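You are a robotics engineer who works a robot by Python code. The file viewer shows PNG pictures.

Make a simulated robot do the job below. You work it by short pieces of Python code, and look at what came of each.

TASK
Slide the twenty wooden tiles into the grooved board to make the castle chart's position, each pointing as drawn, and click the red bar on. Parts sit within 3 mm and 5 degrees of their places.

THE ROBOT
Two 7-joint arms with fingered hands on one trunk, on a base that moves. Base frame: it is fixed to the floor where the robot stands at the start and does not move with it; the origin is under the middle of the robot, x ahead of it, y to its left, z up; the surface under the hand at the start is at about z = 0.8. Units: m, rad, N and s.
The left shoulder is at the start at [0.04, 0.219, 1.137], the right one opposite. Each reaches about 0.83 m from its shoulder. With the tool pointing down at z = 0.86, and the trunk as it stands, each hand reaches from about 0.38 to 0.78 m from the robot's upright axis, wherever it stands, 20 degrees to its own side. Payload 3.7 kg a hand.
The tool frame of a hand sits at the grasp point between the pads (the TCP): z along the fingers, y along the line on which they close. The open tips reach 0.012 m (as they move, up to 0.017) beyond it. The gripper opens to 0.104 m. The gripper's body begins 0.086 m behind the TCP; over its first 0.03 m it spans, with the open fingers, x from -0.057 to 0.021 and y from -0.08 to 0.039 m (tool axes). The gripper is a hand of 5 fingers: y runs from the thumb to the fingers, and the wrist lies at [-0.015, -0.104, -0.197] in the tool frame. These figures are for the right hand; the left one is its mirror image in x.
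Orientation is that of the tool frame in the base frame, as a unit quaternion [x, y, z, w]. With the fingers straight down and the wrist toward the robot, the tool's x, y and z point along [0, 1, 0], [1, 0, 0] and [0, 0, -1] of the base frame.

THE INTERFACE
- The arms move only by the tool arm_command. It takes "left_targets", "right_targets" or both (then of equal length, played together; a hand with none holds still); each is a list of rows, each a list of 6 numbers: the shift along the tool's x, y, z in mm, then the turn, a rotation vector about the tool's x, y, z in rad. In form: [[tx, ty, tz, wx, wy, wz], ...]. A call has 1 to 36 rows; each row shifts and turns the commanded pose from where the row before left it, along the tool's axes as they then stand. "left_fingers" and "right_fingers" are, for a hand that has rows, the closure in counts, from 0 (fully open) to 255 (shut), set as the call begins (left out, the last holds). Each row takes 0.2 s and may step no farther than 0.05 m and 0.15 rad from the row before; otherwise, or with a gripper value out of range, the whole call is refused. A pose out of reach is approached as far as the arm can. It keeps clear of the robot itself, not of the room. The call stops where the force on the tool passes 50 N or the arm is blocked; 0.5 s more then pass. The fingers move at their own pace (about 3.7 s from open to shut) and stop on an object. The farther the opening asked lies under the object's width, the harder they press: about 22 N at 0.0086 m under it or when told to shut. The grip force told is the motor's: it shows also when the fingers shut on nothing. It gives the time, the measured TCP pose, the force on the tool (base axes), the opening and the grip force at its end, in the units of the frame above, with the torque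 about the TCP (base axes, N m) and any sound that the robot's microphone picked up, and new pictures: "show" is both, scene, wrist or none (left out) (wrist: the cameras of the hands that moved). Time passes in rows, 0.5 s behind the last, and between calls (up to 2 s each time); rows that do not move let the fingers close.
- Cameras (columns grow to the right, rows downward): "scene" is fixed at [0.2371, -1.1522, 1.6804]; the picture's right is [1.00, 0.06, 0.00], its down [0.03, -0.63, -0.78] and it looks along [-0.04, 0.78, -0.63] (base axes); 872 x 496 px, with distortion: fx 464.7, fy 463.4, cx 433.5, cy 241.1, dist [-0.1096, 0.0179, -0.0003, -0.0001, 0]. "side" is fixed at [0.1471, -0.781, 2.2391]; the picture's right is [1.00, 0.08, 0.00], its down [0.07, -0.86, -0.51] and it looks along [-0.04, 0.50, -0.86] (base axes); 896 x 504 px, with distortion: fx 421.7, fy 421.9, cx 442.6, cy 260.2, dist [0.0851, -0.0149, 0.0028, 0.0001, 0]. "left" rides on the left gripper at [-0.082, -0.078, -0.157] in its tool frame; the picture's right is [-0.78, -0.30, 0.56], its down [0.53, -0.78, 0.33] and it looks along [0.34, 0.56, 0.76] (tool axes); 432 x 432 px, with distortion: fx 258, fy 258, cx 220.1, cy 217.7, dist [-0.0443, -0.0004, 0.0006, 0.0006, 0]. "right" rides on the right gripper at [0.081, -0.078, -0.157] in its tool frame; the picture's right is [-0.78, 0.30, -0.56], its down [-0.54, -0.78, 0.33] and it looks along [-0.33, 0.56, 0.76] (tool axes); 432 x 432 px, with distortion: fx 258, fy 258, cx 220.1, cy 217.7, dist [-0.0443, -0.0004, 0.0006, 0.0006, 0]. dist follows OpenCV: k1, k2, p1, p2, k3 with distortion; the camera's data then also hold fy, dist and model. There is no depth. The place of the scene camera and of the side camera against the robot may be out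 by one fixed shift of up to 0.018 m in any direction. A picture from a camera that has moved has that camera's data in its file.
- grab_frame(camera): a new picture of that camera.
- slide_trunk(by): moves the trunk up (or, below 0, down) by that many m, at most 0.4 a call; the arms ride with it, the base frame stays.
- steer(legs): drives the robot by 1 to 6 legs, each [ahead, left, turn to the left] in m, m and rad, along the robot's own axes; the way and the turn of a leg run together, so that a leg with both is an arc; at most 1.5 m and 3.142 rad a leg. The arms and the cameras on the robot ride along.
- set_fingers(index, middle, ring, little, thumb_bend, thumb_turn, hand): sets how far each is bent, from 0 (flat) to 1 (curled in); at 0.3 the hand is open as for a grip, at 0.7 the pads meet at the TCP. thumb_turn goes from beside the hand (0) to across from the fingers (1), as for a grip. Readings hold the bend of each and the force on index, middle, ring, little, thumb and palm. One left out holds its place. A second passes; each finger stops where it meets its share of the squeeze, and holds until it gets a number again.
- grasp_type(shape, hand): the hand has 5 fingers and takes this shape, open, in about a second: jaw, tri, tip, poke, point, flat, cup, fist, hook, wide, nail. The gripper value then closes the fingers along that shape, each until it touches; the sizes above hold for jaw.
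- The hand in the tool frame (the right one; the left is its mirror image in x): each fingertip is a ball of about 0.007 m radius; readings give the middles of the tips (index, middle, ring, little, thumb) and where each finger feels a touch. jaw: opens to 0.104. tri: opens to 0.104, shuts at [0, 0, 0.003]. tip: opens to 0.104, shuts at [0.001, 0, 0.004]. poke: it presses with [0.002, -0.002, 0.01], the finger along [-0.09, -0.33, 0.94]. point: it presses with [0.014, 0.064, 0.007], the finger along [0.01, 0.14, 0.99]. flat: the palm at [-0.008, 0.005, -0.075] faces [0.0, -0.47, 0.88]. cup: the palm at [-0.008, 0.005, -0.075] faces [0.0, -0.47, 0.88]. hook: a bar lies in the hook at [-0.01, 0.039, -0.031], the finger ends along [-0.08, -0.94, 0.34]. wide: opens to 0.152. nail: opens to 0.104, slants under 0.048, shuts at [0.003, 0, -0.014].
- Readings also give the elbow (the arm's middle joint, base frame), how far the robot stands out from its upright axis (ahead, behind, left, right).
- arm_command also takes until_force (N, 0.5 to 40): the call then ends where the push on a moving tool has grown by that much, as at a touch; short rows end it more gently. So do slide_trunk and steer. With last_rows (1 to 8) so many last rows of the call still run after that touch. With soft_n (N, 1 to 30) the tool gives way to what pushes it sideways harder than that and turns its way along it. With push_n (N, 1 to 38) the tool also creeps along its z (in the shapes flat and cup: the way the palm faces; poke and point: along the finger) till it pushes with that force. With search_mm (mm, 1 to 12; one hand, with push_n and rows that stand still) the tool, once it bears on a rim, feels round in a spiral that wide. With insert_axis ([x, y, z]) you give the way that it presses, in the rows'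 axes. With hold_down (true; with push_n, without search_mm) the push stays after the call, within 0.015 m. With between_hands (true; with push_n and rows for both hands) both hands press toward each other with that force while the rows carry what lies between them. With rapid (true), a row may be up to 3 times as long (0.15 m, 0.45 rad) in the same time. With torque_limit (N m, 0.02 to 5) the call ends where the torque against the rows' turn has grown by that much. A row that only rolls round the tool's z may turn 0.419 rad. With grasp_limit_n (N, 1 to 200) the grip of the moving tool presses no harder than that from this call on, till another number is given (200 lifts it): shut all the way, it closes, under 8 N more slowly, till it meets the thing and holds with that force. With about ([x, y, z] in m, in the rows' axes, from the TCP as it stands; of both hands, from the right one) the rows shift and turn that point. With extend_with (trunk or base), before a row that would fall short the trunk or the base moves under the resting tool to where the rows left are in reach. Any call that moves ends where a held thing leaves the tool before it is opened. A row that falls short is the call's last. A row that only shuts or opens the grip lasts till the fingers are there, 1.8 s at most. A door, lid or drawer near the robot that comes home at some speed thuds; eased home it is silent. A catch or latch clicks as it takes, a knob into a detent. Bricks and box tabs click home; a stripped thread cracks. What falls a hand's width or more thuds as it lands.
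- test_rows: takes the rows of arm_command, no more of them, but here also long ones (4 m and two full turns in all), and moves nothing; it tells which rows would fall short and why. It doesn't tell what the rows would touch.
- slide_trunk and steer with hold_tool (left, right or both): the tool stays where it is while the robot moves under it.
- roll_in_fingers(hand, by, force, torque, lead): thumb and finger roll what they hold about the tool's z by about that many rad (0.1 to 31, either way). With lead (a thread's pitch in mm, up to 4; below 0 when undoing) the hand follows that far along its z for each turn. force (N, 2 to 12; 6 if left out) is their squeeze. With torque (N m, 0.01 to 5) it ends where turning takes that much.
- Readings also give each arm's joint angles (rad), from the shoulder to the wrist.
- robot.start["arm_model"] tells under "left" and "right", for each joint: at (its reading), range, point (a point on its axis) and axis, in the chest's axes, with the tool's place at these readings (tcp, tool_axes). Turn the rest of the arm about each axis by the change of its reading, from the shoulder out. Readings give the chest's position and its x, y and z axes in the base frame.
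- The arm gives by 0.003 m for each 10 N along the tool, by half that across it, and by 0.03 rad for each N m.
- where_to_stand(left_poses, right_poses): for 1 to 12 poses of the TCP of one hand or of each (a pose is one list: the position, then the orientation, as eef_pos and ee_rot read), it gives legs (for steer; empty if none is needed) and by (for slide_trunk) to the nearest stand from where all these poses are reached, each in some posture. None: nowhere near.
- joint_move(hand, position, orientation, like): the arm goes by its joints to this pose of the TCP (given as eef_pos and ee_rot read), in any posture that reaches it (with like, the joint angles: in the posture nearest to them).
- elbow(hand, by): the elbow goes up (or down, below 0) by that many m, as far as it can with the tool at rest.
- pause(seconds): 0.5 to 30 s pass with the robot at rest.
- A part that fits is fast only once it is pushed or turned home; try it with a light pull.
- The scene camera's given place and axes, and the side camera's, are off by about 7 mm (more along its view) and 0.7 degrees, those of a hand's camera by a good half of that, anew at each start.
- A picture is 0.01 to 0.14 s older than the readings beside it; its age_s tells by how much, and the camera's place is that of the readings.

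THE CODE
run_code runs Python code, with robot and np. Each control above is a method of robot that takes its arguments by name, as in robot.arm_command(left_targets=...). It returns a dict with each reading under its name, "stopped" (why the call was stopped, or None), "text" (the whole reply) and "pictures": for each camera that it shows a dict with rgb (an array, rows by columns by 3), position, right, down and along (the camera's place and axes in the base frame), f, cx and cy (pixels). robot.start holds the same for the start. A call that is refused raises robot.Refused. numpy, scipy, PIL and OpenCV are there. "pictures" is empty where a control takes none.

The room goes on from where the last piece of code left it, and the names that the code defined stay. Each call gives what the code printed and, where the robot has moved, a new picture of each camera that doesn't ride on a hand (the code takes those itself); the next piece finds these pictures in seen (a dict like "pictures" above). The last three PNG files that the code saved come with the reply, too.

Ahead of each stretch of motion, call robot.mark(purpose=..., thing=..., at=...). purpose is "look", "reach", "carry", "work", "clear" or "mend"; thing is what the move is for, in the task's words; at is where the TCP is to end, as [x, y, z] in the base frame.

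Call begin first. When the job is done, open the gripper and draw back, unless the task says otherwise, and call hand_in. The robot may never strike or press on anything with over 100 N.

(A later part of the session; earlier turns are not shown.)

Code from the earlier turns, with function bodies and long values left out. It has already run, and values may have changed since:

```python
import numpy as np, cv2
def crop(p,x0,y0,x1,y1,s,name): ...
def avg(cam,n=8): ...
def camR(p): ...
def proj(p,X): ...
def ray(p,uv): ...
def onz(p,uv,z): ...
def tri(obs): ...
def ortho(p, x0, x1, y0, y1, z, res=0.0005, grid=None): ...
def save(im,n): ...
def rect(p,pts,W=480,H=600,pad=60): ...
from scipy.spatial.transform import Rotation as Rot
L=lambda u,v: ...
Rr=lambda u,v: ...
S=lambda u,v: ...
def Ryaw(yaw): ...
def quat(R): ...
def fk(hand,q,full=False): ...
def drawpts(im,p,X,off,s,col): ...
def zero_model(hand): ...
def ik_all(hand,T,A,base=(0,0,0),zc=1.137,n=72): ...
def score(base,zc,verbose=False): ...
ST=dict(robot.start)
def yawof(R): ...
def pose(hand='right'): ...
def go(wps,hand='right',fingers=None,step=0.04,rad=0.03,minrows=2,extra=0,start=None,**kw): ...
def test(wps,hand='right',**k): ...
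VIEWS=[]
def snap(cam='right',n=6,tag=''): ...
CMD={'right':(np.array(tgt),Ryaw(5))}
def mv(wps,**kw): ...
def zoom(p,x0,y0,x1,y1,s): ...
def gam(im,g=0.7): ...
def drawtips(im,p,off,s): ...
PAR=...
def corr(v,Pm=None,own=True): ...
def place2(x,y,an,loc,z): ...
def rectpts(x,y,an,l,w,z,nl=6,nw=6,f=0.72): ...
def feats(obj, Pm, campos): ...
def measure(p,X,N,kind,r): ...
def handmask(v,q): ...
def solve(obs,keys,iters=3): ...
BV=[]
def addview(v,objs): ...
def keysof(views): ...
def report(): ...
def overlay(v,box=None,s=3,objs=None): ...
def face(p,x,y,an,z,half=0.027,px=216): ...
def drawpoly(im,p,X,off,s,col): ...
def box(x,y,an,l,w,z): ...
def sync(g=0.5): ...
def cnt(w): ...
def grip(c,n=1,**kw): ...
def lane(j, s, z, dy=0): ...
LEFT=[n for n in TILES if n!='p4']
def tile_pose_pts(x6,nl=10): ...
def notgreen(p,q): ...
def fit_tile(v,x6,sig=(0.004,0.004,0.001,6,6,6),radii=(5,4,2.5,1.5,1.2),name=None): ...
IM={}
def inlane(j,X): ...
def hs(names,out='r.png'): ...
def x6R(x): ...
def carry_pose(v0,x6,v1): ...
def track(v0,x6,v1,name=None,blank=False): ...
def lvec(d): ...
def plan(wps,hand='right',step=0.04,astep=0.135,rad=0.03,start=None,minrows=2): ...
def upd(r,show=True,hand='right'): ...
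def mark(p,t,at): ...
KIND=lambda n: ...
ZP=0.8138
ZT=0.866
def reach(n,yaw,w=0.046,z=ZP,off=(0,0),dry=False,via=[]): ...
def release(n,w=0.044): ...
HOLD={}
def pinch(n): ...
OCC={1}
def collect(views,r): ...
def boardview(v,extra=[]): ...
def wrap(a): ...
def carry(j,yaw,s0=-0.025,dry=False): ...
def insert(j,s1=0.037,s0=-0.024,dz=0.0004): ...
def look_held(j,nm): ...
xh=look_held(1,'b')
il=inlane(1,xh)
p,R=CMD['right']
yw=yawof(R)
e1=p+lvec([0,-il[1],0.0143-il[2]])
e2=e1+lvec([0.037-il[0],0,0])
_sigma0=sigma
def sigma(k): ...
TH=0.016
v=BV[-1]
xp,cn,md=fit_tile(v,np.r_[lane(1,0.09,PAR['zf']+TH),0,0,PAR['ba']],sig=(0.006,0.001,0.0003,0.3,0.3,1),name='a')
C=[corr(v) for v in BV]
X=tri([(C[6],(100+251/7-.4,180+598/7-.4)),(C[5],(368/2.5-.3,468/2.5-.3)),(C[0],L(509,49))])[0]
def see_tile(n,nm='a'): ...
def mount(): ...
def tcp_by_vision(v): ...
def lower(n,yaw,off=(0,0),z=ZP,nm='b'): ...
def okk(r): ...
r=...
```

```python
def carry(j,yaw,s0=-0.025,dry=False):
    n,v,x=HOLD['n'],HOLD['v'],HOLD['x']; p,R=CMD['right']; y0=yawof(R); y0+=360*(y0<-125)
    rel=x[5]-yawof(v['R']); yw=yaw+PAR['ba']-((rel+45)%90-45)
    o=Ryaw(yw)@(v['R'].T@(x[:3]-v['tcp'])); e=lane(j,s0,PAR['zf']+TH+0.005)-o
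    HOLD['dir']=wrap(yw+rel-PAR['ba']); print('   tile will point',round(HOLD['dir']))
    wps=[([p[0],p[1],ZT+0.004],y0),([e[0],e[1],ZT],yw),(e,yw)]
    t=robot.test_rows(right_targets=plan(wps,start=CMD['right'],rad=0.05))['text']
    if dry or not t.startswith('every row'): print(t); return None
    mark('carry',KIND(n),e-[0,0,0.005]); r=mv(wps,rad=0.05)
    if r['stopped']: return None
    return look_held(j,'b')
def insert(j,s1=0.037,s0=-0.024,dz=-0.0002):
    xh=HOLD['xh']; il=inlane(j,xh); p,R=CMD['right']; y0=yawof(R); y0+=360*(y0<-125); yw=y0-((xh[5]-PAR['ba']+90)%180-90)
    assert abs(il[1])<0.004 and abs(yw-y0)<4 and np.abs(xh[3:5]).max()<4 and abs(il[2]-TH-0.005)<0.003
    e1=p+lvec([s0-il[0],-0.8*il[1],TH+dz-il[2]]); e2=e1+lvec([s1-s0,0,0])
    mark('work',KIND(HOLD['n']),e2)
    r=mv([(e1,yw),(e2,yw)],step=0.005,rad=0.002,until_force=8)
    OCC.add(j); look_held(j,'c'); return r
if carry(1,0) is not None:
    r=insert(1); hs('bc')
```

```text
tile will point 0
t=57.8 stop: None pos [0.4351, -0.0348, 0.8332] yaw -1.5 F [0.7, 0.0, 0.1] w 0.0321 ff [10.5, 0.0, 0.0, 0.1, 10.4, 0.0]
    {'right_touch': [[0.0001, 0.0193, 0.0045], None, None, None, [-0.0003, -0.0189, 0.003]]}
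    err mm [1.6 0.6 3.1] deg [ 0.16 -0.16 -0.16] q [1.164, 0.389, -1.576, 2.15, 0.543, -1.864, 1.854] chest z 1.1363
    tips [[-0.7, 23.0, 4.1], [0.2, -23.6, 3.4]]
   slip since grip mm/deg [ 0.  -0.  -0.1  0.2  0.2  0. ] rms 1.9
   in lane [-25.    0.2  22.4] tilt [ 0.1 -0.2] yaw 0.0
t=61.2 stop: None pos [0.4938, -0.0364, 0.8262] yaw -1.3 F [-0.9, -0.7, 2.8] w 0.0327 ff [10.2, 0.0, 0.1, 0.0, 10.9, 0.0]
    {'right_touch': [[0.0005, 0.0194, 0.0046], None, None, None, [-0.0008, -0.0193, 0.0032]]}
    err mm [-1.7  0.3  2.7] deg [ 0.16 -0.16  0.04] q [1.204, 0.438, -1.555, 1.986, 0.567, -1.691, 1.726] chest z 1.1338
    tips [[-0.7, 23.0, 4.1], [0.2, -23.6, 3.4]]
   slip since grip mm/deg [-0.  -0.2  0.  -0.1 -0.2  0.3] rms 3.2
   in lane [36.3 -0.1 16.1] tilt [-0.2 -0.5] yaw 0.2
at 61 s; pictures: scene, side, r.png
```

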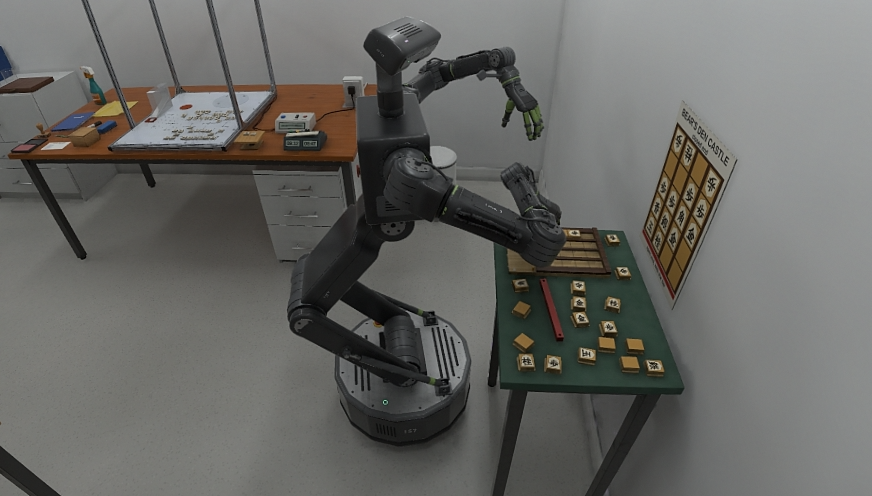

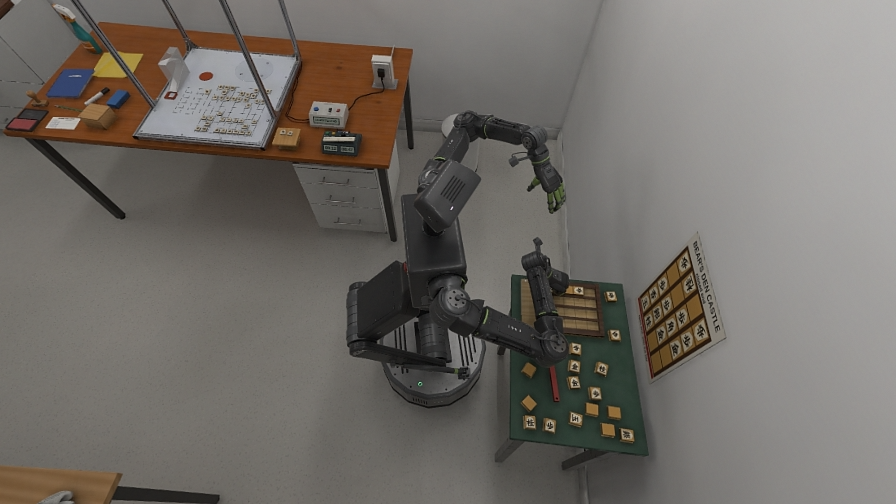

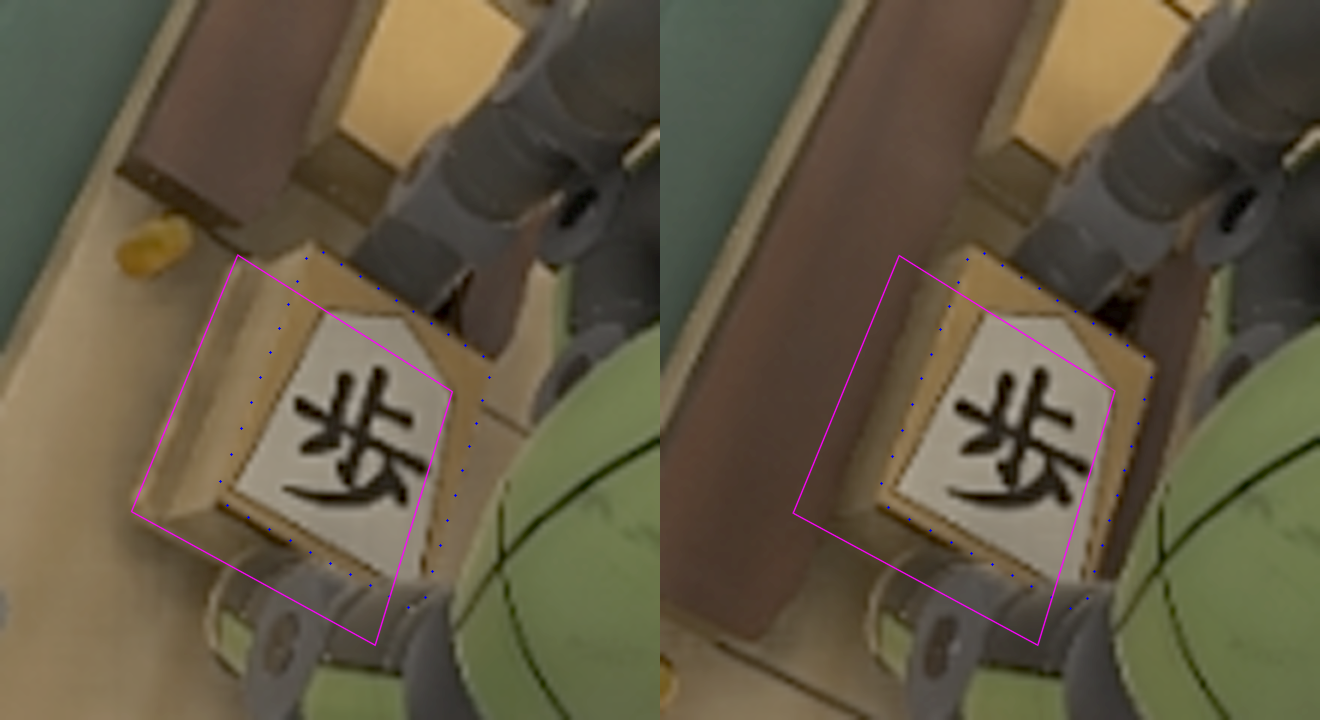

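```python
release('p2',0.039)
yw=PAR['lance.a']+90
r=reach('lance',yw,0.039,z=0.842,off=(-0.004,0.0005))
if okk(r): r=lower('lance',yw,off=(-0.004,0.0005),z=0.815)
if okk(r): pinch('lance'); hs('ba'); carry(1,90,dry=True)
ims=[]
for sg in (1,-1):
    row=[]
    for v in BV:
        p=corr(v); X=lane(2.5,-0.008,PAR['zf'],sg*0.092); u=proj(p,X)
        if v['cam'] in('left','right') and 15<u[0]<416 and 15<u[1]<416 and handmask(v,u[None])[0] and len(row)<5:
            c=u.astype(int); bx=(c[0]-14,c[1]-14,c[0]+14,c[1]+14); im=gam(zoom(v,*bx,10))
            for h in (0,0.008): drawpoly(im,p,X+np.c_[0.003*np.cos(th90),0.003*np.sin(th90),0*th90+h] if (th90:=np.linspace(0,6.283,30)) is not None else 0,bx[:2],10,(255,0,255) if h==0 else (0,0,255))
            cv2.putText(im,str(v['id']),(3,14),0,0.5,(255,255,255),1); row.append(im)
    ims.append(np.hstack(row+[row[0]*0]*(5-len(row))))
save(np.vstack(ims),'l.png')
```

```text
t=62.3 stop: None pos [0.4935, -0.0365, 0.8247] yaw -1.3 F [-0.4, 0.1, -0.3] w 0.0378 ff [0.0, 0.1, 0.0, 0.1, 0.0, 0.0]
    {'right_mean force': [-0.37, -0.46, 0.95]}
    tips [[0.1, 26.0, 4.1], [0.1, -27.8, 3.3]]
t=65.1 stop: None pos [0.7065, -0.0395, 0.8418] yaw 4.9 F [-0.2, 0.6, 0.0] w 0.0378 ff [0.0, 0.1, 0.1, 0.1, 0.0, 0.0]
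    err mm [-0.4  1.2 -0.2] deg [ 0.    0.   -0.11] q [1.318, 0.323, -1.442, 1.162, 0.771, -1.164, 1.075] chest z 1.1352
    tips [[0.1, 26.0, 4.1], [0.2, -28.1, 3.3]]
   seen lance [  0.7068  -0.0447   0.8162  -0.0194   0.0806 -85.342 ] [ 8 10 10  5] model [  0.7067  -0.0448 -84.9466]
   tcp vision-reading [ 0.3 -0.1  0.5]
t=66.8 stop: None pos [0.7076, -0.0414, 0.8148] yaw 4.9 F [0.4, 0.7, -0.7] w 0.0378 ff [0.0, 0.0, 0.0, 0.0, 0.0, 0.0]
    err mm [ 0.6  0.2 -0.1] deg [ 0.    0.   -0.11] q [1.274, 0.314, -1.449, 1.129, 0.738, -1.117, 1.084] chest z 1.1352
    tips [[0.1, 26.0, 4.1], [0.2, -28.1, 3.3]]
t=68.1 stop: None pos [0.7076, -0.0412, 0.815] yaw 4.9 F [-0.8, 0.0, 0.0] w 0.0276 ff [9.6, 0.0, 0.0, 0.1, 9.6, 0.0]
    {'right_mean force': [-0.12, -0.12, -0.08], 'right_touch': [[-0.0007, 0.016, 0.0039], None, None, None, [-0.0003, -0.0153, 0.0031]]}
    tips [[0.3, 20.6, 3.5], [0.4, -21.0, 2.6]]
   gripped lance [  0.709   -0.045    0.8162   0.0216   0.4898 -85.7704] [ 1 10 10  4] 0.06 in tool [-3.9  1.1 -1.2] rel yaw -90.7
   tile will point 0
every row is in reach
right fingertips at the last pose, as now bent (base frame): [[0.43, -0.017, 0.829], [0.438, -0.04, 0.886], [0.455, -0.044, 0.893], [0.466, -0.045, 0.899], [0.43, -0.058, 0.83]]
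at 68 s; pictures: scene, side, r.png, l.png
```

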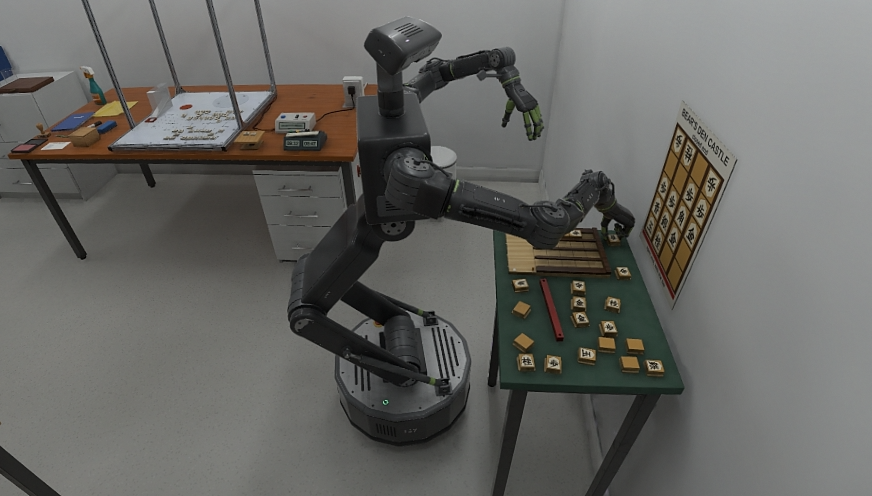

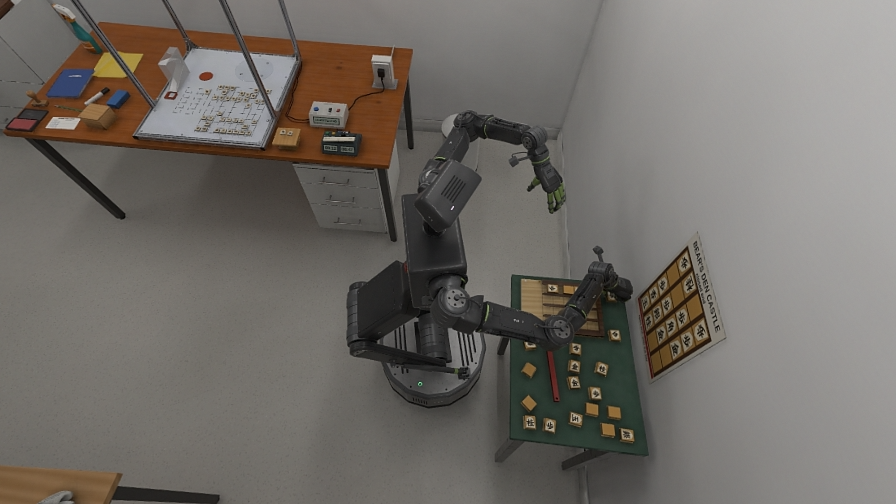

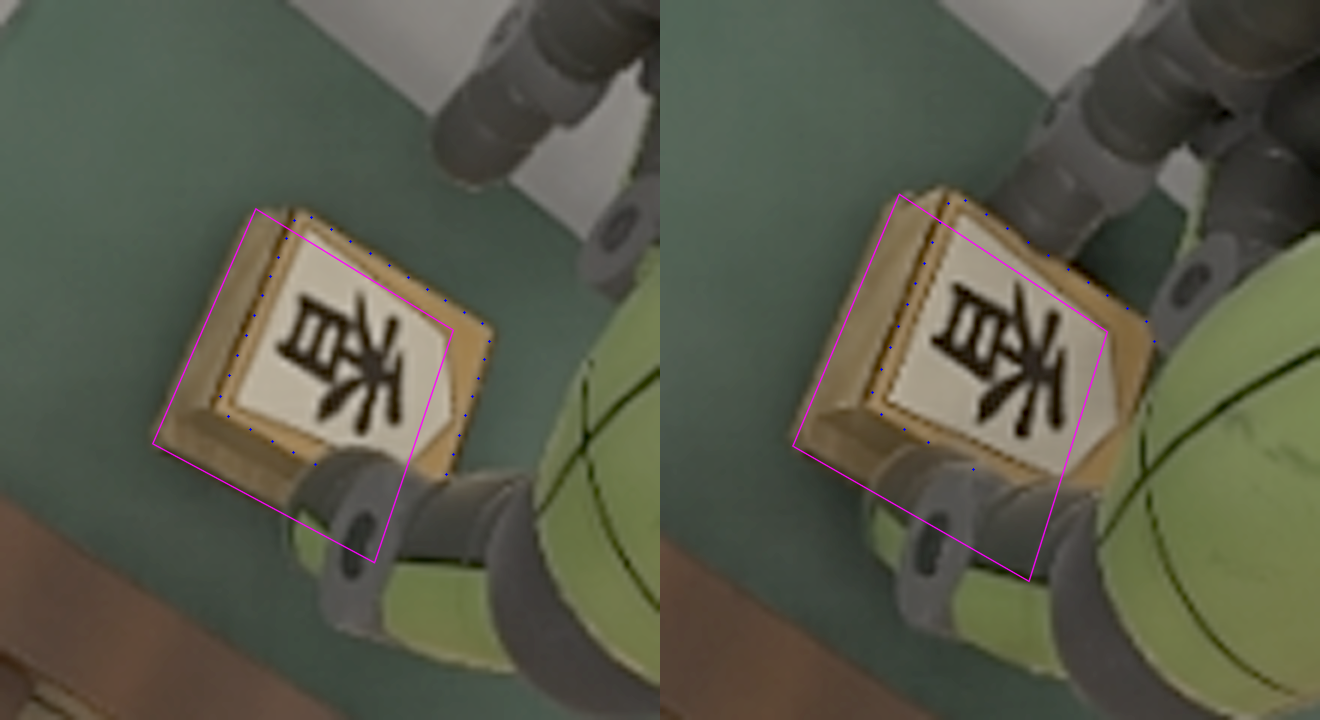

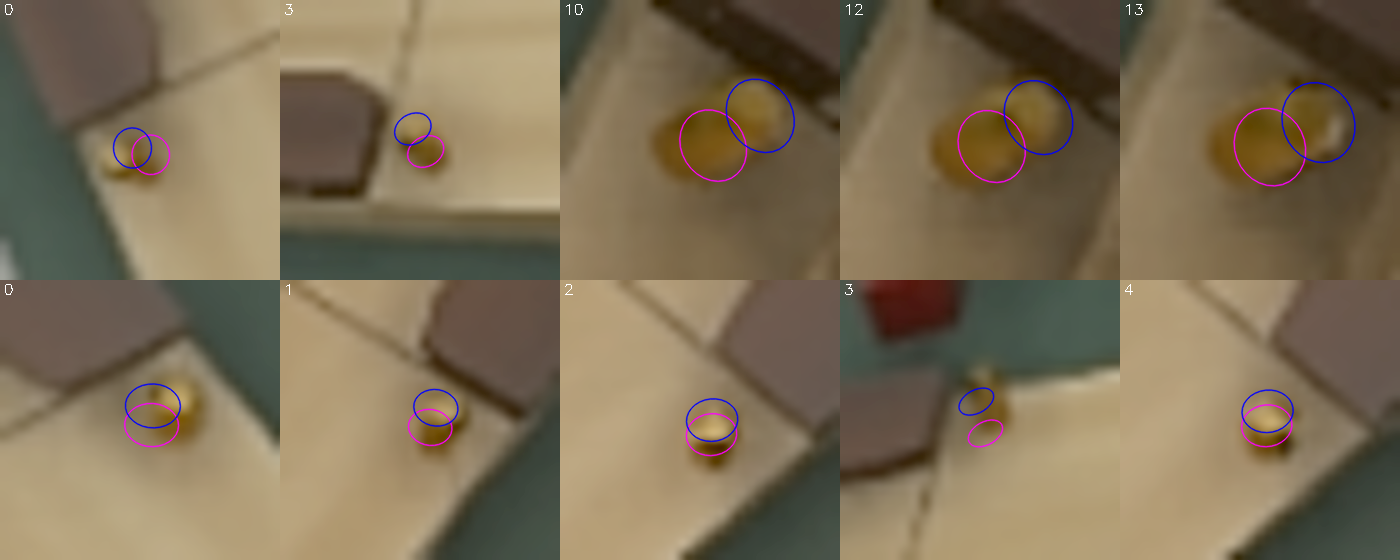

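```python
if carry(1,90) is not None:
    r=insert(1,s1=-0.0145,dz=0.0003); hs('bc')
    save(overlay(BV[-1],None,2),'l.png')
```

```text
tile will point 0
t=72.1 stop: None pos [0.4292, -0.0386, 0.8316] yaw 89.5 F [-0.1, 0.3, -0.1] w 0.0263 ff [9.1, 0.0, 0.1, 0.1, 9.1, 0.1]
    {'right_touch': [[0.0, 0.0155, 0.0045], None, None, None, [0.0007, -0.0152, 0.003]]}
    err mm [-1.2 -2.4  0.1] deg [ 0.12  0.23 -0.06] q [1.232, 0.74, -1.527, 2.007, 1.342, -0.864, -0.122] chest z 1.1348
    tips [[0.3, 20.6, 3.5], [0.4, -21.0, 2.6]]
   slip since grip mm/deg [-0.2  0.  -0.4  0.  -1.7 -1.2] rms 11.0
   in lane [-25.9  -2.1  21.1] tilt [ 0.1 -1. ] yaw -1.2
t=73.5 stop: None pos [0.4406, -0.0358, 0.8266] yaw 91.0 F [0.1, -0.5, -0.3] w 0.0263 ff [9.1, 0.1, 0.0, 0.0, 9.1, 0.0]
    {'right_touch': [[-0.0002, 0.0151, 0.004], None, None, None, [0.0005, -0.0167, 0.0026]]}
    err mm [-1.2 -1.  -0.1] deg [ 0.   -0.11  0.22] q [1.23, 0.723, -1.524, 1.948, 1.391, -0.86, -0.208] chest z 1.1348
    tips [[0.3, 20.6, 3.5], [0.4, -21.0, 2.6]]
   slip since grip mm/deg [-0.3 -0.1 -0.2 -0.2 -2.5 -1.4] rms 12.2
   in lane [-13.4   0.2  16.3] tilt [-0.1 -2. ] yaw -0.0
at 74 s; pictures: scene, side, r.png, l.png
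```

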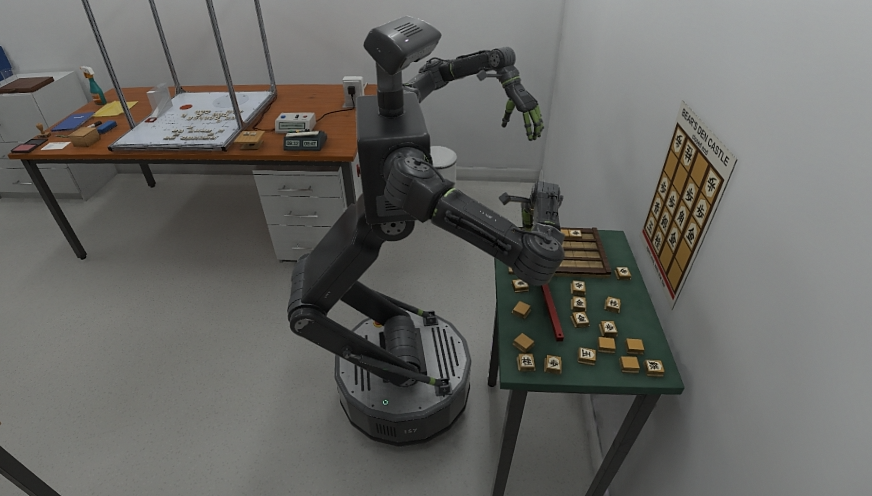

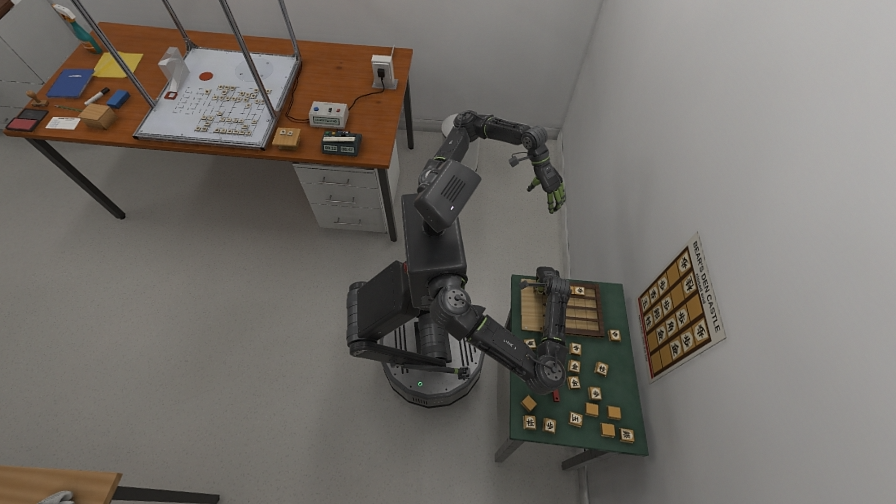

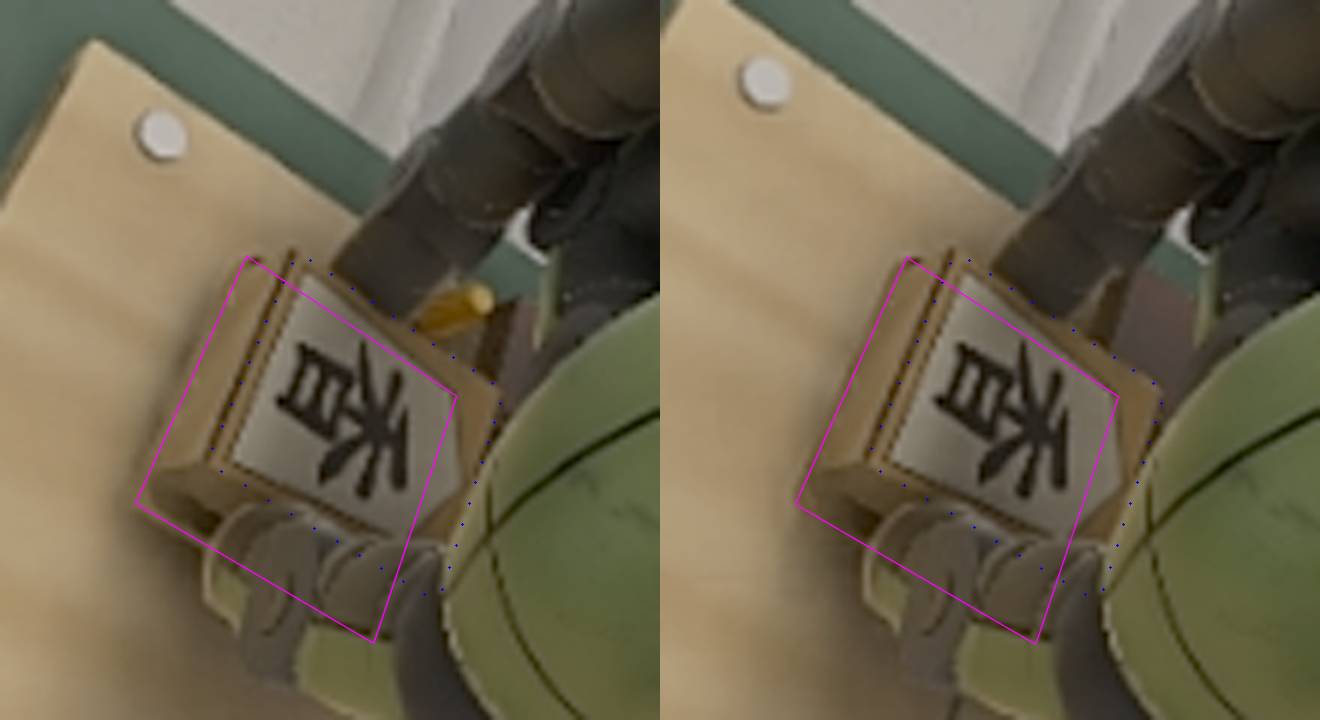

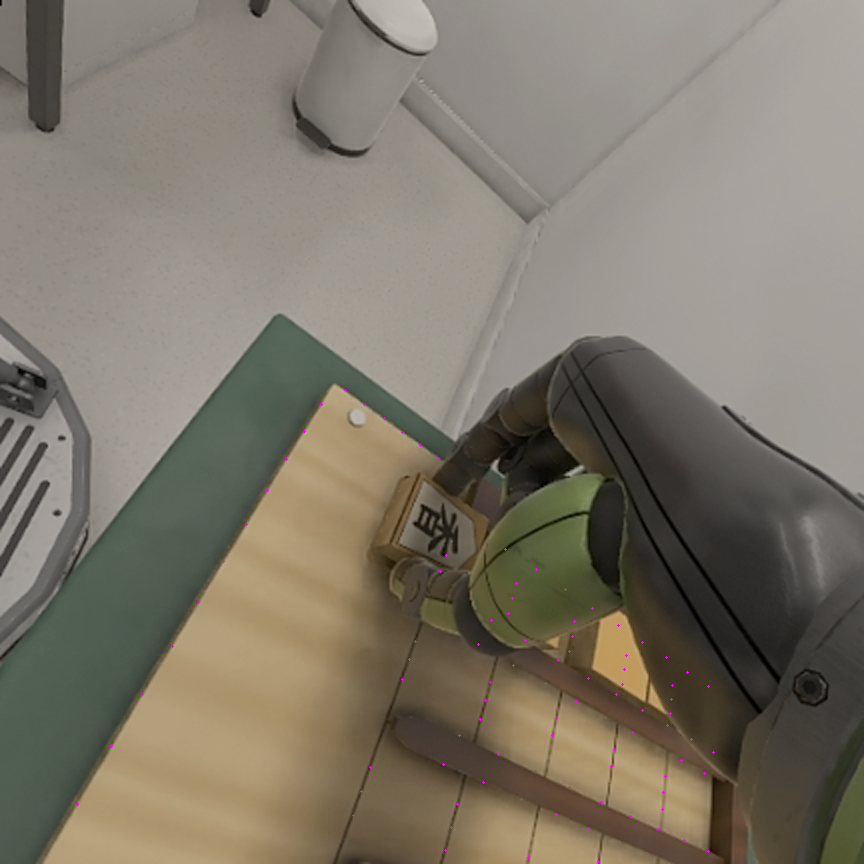

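```python
def refit():
    for r in (1.5,): print(solve(collect(BV,r),keysof(BV),1))
    report()
def leftcam(nm='d'):
    d=snap('left'); IM[nm]=gam(zoom(d,210,60,390,190,4)); return d
refit()
release('lance',0.037)
r=reach('king',PAR['king.a'],0.046)
if okk(r): pinch('king'); leftcam(); hs('ad'); carry(1,0,s0=-0.071,dry=True)
```

```text
(5176, np.float64(0.10292982964684648), np.float64(0.005795981452859351))
{'l': ((35.82), (0.06)), 'w': ((30.96), (0.06)), 'zt': ((816.18), (0.36)), 'bx': ((457.34), (0.28)), 'by': ((-100.78), (0.26)), 'ba': ((-1.08), (0.05)), 'zf': ((811.64), (0.3)), 'zr': ((819.59), (0.38)), 'tr': ((4.51), (0.33)), 'pitch': ((43.06), (0.05)), 'rw': ((4.94), (0.07)), 'cell': ((38.32), (0.05)), 'apron': ((75.15), (0.13)), 'bw': ((102.04), (0.1)), 'rx': ((477.35), (0.33)), 'ry': ((-332.78), (0.36)), 'ra': ((4.53), (0.12)), 'rl': ((204.22), (0.44)), 'rwid': ((16.01), (0.14)), 'rz': ((815.89), (0.52))}
left [ 1.0995 -0.9627 -4.5848 -8.7444  3.5263 -6.104 ] [0.6516 0.6085 0.6099 1.3986 1.4989 1.293 ]
right [-0.2119  0.1964 -3.5111 -1.3237  4.218  -1.3657] [0.3243 0.279  0.3494 0.7789 0.7126 0.7067]
t=74.8 stop: None pos [0.4405, -0.036, 0.8265] yaw 91.0 F [-0.7, 0.6, -0.8] w 0.0357 ff [0.3, 0.0, 0.1, 0.0, 0.0, 0.1]
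    {'right_mean force': [-0.16, 0.0, -0.08]}
    tips [[0.1, 24.8, 3.6], [0.2, -24.8, 2.9]]
t=80.0 stop: None pos [0.5395, -0.4827, 0.8147] yaw -10.7 F [-0.1, -0.3, -0.3] w 0.0462 ff [0.0, 0.0, 0.0, 0.0, 0.1, 0.1]
    err mm [-0.6 -1.   0.9] deg [0.26 0.22 0.  ] q [1.021, 1.618, -1.459, 1.911, 0.824, -0.733, 1.087] chest z 1.1361
    tips [[0.7, 30.4, 3.4], [1.1, -30.6, 3.3]]
t=81.2 stop: None pos [0.5394, -0.4828, 0.8148] yaw -10.7 F [-0.8, 0.4, 0.3] w 0.0328 ff [10.2, 0.0, 0.1, 0.1, 10.2, 0.1]
    {'right_mean force': [-0.06, -0.3, -0.07], 'right_touch': [[0.0012, 0.0185, 0.0036], None, None, None, [-0.0001, -0.0196, 0.0031]]}
    tips [[1.2, 22.9, 4.1], [-0.4, -24.0, 4.1]]
   gripped king [  0.5405  -0.4812   0.8163  -0.0481  -0.0692 -10.2449] [10  6 10  9] 0.09 in tool [ 1.7  0.8 -1.5] rel yaw 0.5
   tile will point 0
every row is in reach
right fingertips at the last pose, as now bent (base frame): [[0.41, -0.037, 0.828], [0.383, -0.046, 0.884], [0.379, -0.061, 0.891], [0.378, -0.073, 0.897], [0.363, -0.036, 0.829]]
at 81 s; pictures: scene, side, r.png
```

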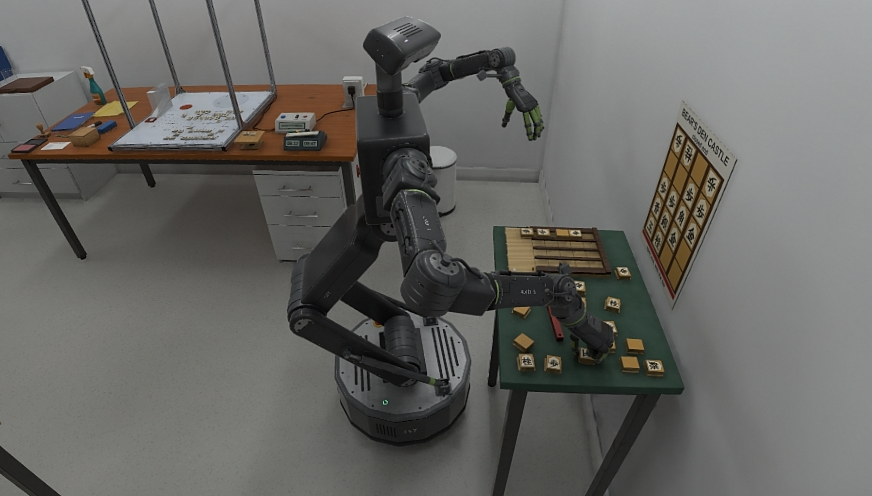

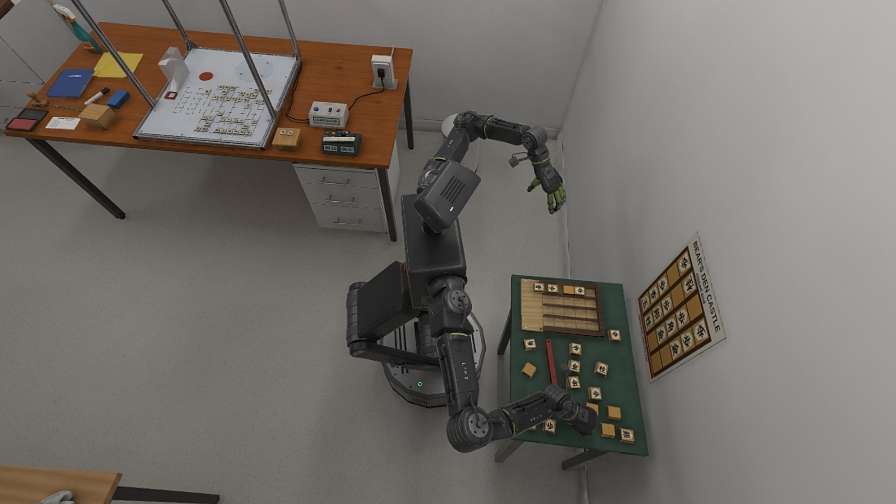

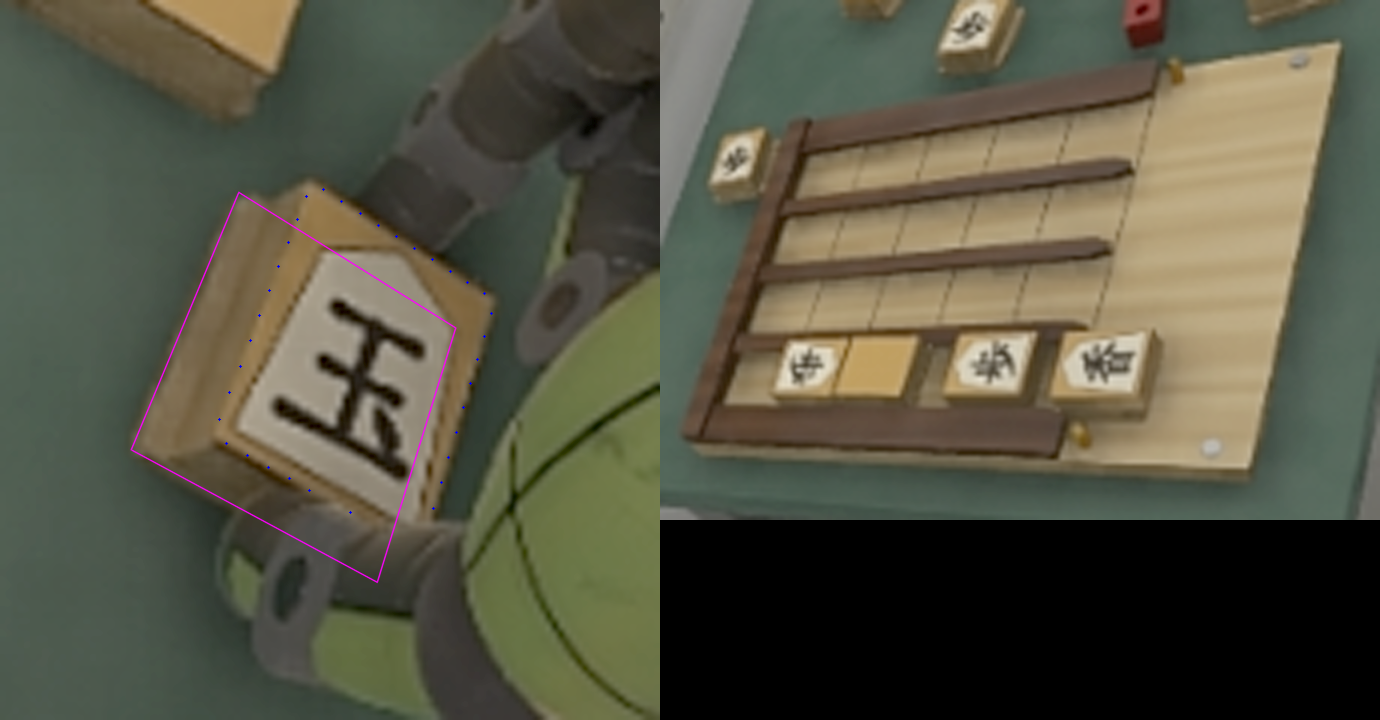

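```python
if carry(1,0,s0=-0.072) is not None:
    r=insert(1,s0=-0.070,s1=-0.002,dz=0.0004); hs('bc')
    v=BV[-1]
    for k in range(1,5):
        xp,cn,md=fit_tile(v,np.r_[lane(1,0.052+0.038*(k-1),PAR['zf']+TH),0,0,PAR['ba']],sig=(0.004,0.001,0.0003,0.3,0.3,1),radii=(3,2,1.5)); print(k,inlane(1,xp)*1000,cn)
    save(gam(zoom(v,120,80,330,350,4)),'l.png')
```

```text
tile will point 0
t=86.2 stop: None pos [0.3866, -0.0393, 0.8315] yaw -1.6 F [0.5, 0.2, 0.7] w 0.0328 ff [9.6, 0.0, 0.1, 0.1, 9.6, 0.0]
    {'right_touch': [[0.0008, 0.0195, 0.0047], None, None, None, [0.0008, -0.0195, 0.0029]]}
    err mm [ 0.8 -2.7  0.3] deg [-0.16  0.16 -0.07] q [1.428, 0.279, -1.869, 2.257, 0.745, -1.817, 2.236] chest z 1.1348
    tips [[1.2, 22.9, 4.1], [1.0, -24.7, 2.5]]
   slip since grip mm/deg [-0.1  0.  -0.2  0.4 -0.7 -0.8] rms 4.0
   in lane [-73.1  -1.5  21.5] tilt [-0.2 -0.9] yaw -1.0
t=89.9 stop: None pos [0.456, -0.0376, 0.8262] yaw -0.3 F [-1.2, -1.2, -0.4] w 0.0328 ff [9.7, 0.0, 0.0, 0.0, 9.9, 0.0]
    {'right_touch': [[0.0013, 0.0187, 0.0043], None, None, None, [0.0015, -0.0203, 0.0027]]}
    err mm [-0.9 -0.9  0.2] deg [-0.   -0.16  0.26] q [1.47, 0.379, -1.871, 2.094, 0.723, -1.609, 2.03] chest z 1.1353
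    tips [[1.2, 22.9, 4.1], [1.0, -24.7, 2.5]]
   slip since grip mm/deg [-0.2 -0.1 -0.1 -0.1 -0.8 -1.1] rms 3.5
   in lane [-2.6  0.5 16.1] tilt [-0.6 -1.4] yaw 0.1
1 [50.6008 -0.1932 16.0463] [ 7  3 10  0]
2 [88.8867 -0.3364 15.9163] [10  6 10  6]
3 [127.1048  -0.0537  15.9491] [10 10 10 10]
4 [165.3166  -0.2319  16.0554] [10 10 10 10]
at 90 s; pictures: scene, side, r.png, l.png
```

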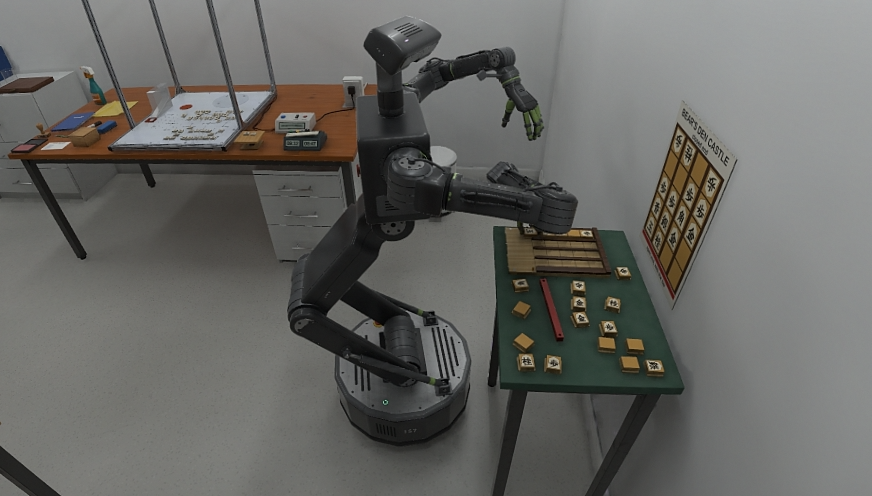

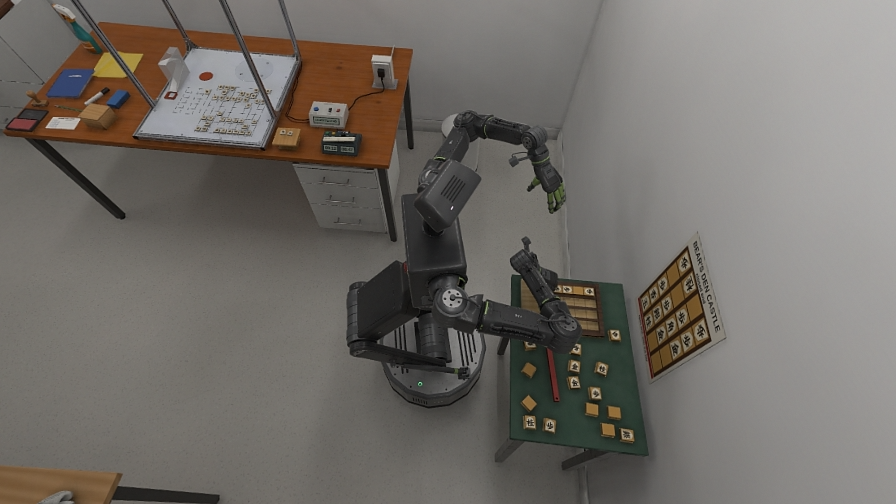

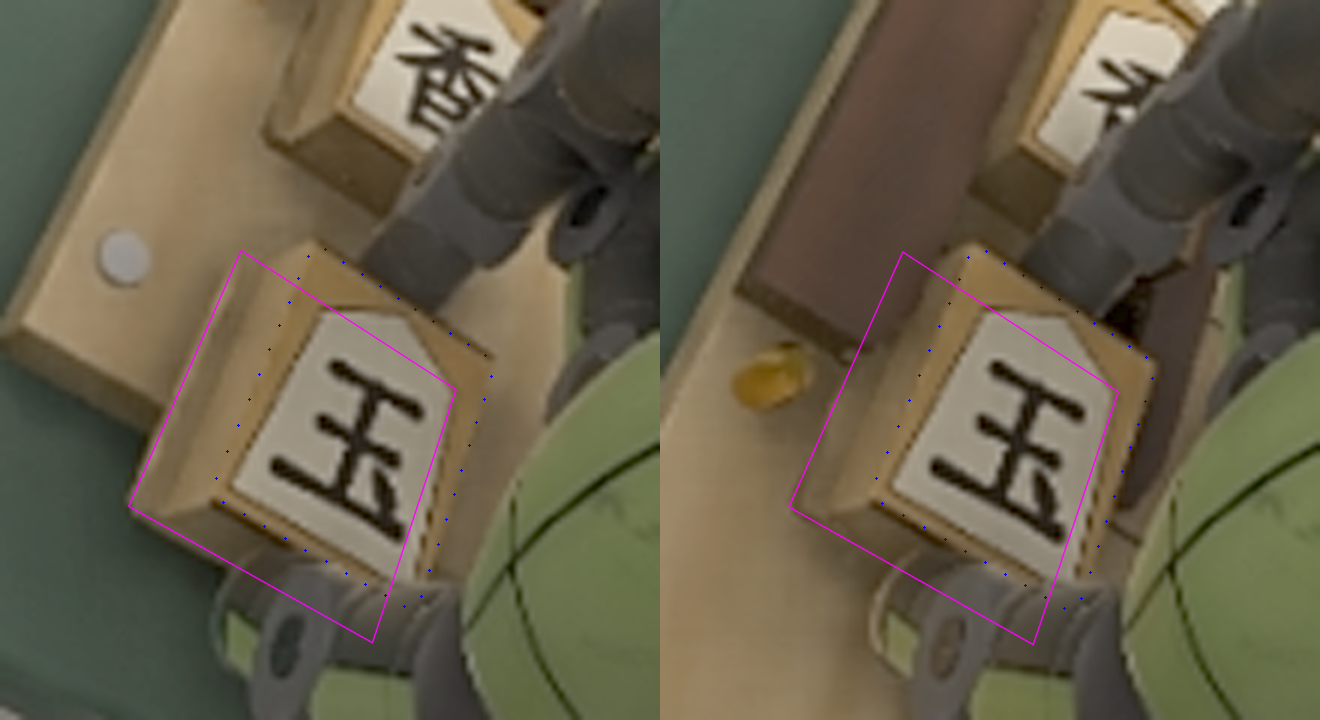

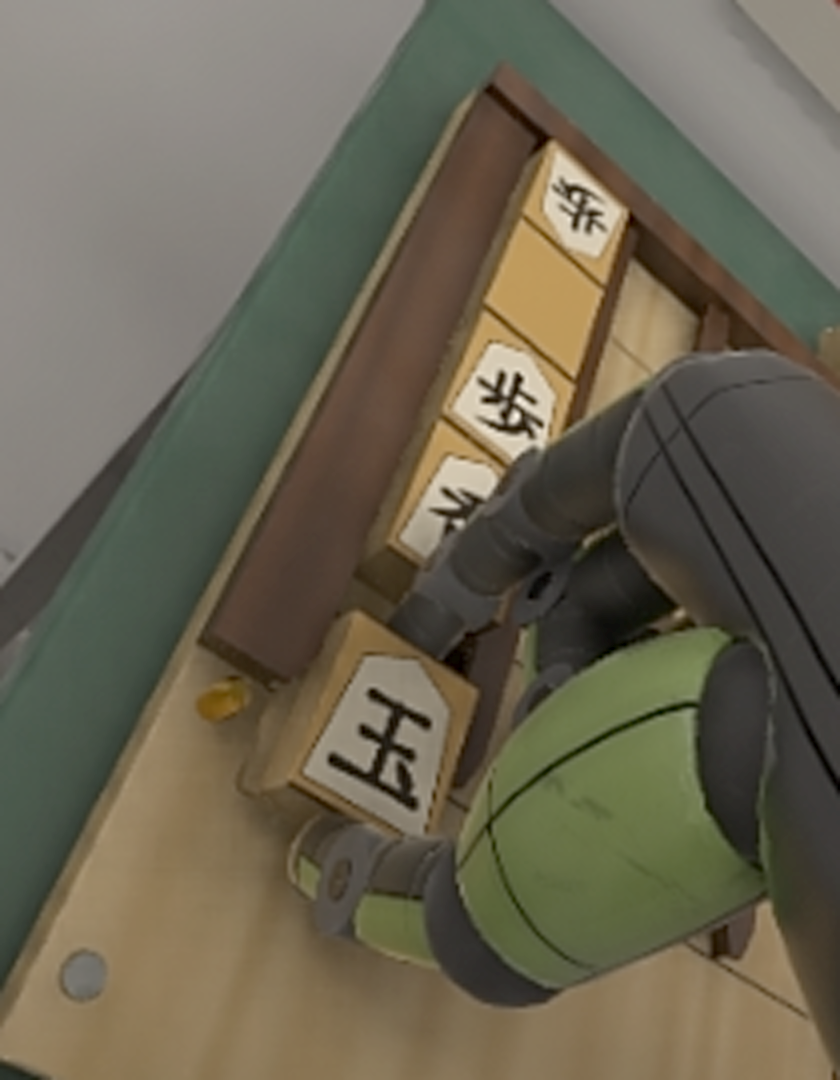

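```python
_plan0=plan
def rows_of(poses,start):
    rows=[]; p,R=start
    for pn,Rn in poses:
        rows.append([float(x) for x in np.r_[R.T@(pn-p)*1000,Rot.from_matrix(R.T@Rn).as_rotvec()]]); p,R=pn,Rn
    return rows
def plan(wps,hand='right',start=None,**k):
    p0,R0=start if start is not None else pose(hand)
    Ry=Ryaw(yawof(R0)); res=Rot.from_matrix(Ry.T@R0).as_rotvec()
    if np.linalg.norm(res)<0.02: return _plan0(wps,hand,start=(p0,R0),**k)
    rows=_plan0(wps,hand,start=(p0,Ry),astep=0.125,**k); p,R=p0,Ry; poses=[]; n=len(rows)
    for i,r in enumerate(rows):
        p=p+R@np.array(r[:3])/1000; R=R@Rot.from_rotvec(r[3:]).as_matrix()
        poses.append((p,R@Rot.from_rotvec(res*np.clip(1-(i-1)/min(7,n-5),0,1)).as_matrix()))
    return rows_of(poses,(p0,R0))
def push_home(j,pitch=-0.30):
    n=HOLD['n']; s_now=inlane(j,HOLD['xh'])[0]
    p,R=CMD['right']; piv=np.array([0,-0.027,0.003]); poses=[]
    for f in (0.25,0.65,1):
        Rn=R@Rot.from_rotvec([pitch*f,0,0]).as_matrix(); poses.append((p+R@piv-Rn@piv+[0,0,0.002*f],Rn))
    D=0.0192-s_now+0.0035; pe=poses[-1][0]
    ds=list(np.linspace(0,D-0.004,6)[1:])+list(D-0.004+0.0016*np.arange(1,7))
    poses+=[(pe+lvec([d,0,0]),Rn) for d in ds]
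    rows=rows_of(poses,(p,R)); t=robot.test_rows(right_targets=rows)['text']
    if not t.startswith('every row'): print(t); return None
    release(n,0.038)
    mark('work',KIND(n),pe+lvec([D,0,0]))
    r=upd(robot.arm_command(right_targets=rows,until_force=4))
    pm=pose()[0]; dd=(pm-pe)@lvec([1,0,0]); print('   pushed %.1f of %.1f'%(dd*1000,D*1000))
    CMD['right']=(pe+lvec([dd,0,0]),Rn) if r['stopped'] else poses[-1]
    if dd<0.002: CMD['right']=pose()
    return r
def lane_check(j,v=None,ks=range(5)):
    if v is None:
        v=snap('right',tag='lane%d'%j); boardview(v)
    for k in ks:
        s=(k+0.5)*PAR['cell']
        xp,cn,md=fit_tile(v,np.r_[lane(j,s,PAR['zf']+TH),0,0,PAR['ba']],sig=(0.004,0.001,0.0002,0.2,0.2,1.5),radii=(3,2,1.5) if v['cam']=='right' else (1.5,1.2))
        print('   lane',j,'row',k+1,'off mm',np.round((inlane(j,xp)-[s,0,TH])*1000,1),'yaw %.1f'%(xp[5]-PAR['ba']),cn)
    return v
r=push_home(1)
if r:
    v=lane_check(1); save(gam(zoom(v,120,130,330,380,4)),'r.png')
```

```text
t=90.8 stop: None pos [0.4559, -0.0373, 0.8261] yaw -0.3 F [0.2, -0.9, 0.2] w 0.0373 ff [0.3, 0.0, 0.1, 0.0, 0.2, 0.1]
    {'right_mean force': [-0.23, -0.27, 0.02]}
    tips [[0.8, 25.6, 4.6], [0.8, -28.1, 2.9]]
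t=94.2 stop: stopped in row 14 (right hand): the force on the tool changed by as much as was asked; the commanded pose now lies on the row's line, as far along as the tool got pos [0.4787, -0.0363, 0.8362] yaw -0.3 F [-5.7, 0.1, 0.3] w 0.0398 ff [0.1, 0.0, 0.0, 0.1, 5.0, 0.1]
    {'right_touch': [None, None, None, None, [-0.0002, -0.0231, 0.0054]]}
   pushed 23.9 of 25.3
   lane 1 row 1 off mm [0.9 0.2 0.6] yaw -0.5 [10  7 10  9]
   lane 1 row 2 off mm [1.3 0.  0.1] yaw -0.4 [ 6 10 10  5]
   lane 1 row 3 off mm [ 1.3 -0.3 -0. ] yaw -0.9 [10  7 10  2]
   lane 1 row 4 off mm [ 1.2 -0.3  0.1] yaw -0.5 [10 10 10 10]
   lane 1 row 5 off mm [ 1.7 -0.4  0. ] yaw -0.3 [10 10 10 10]
at 94 s; pictures: scene, side, r.png
```

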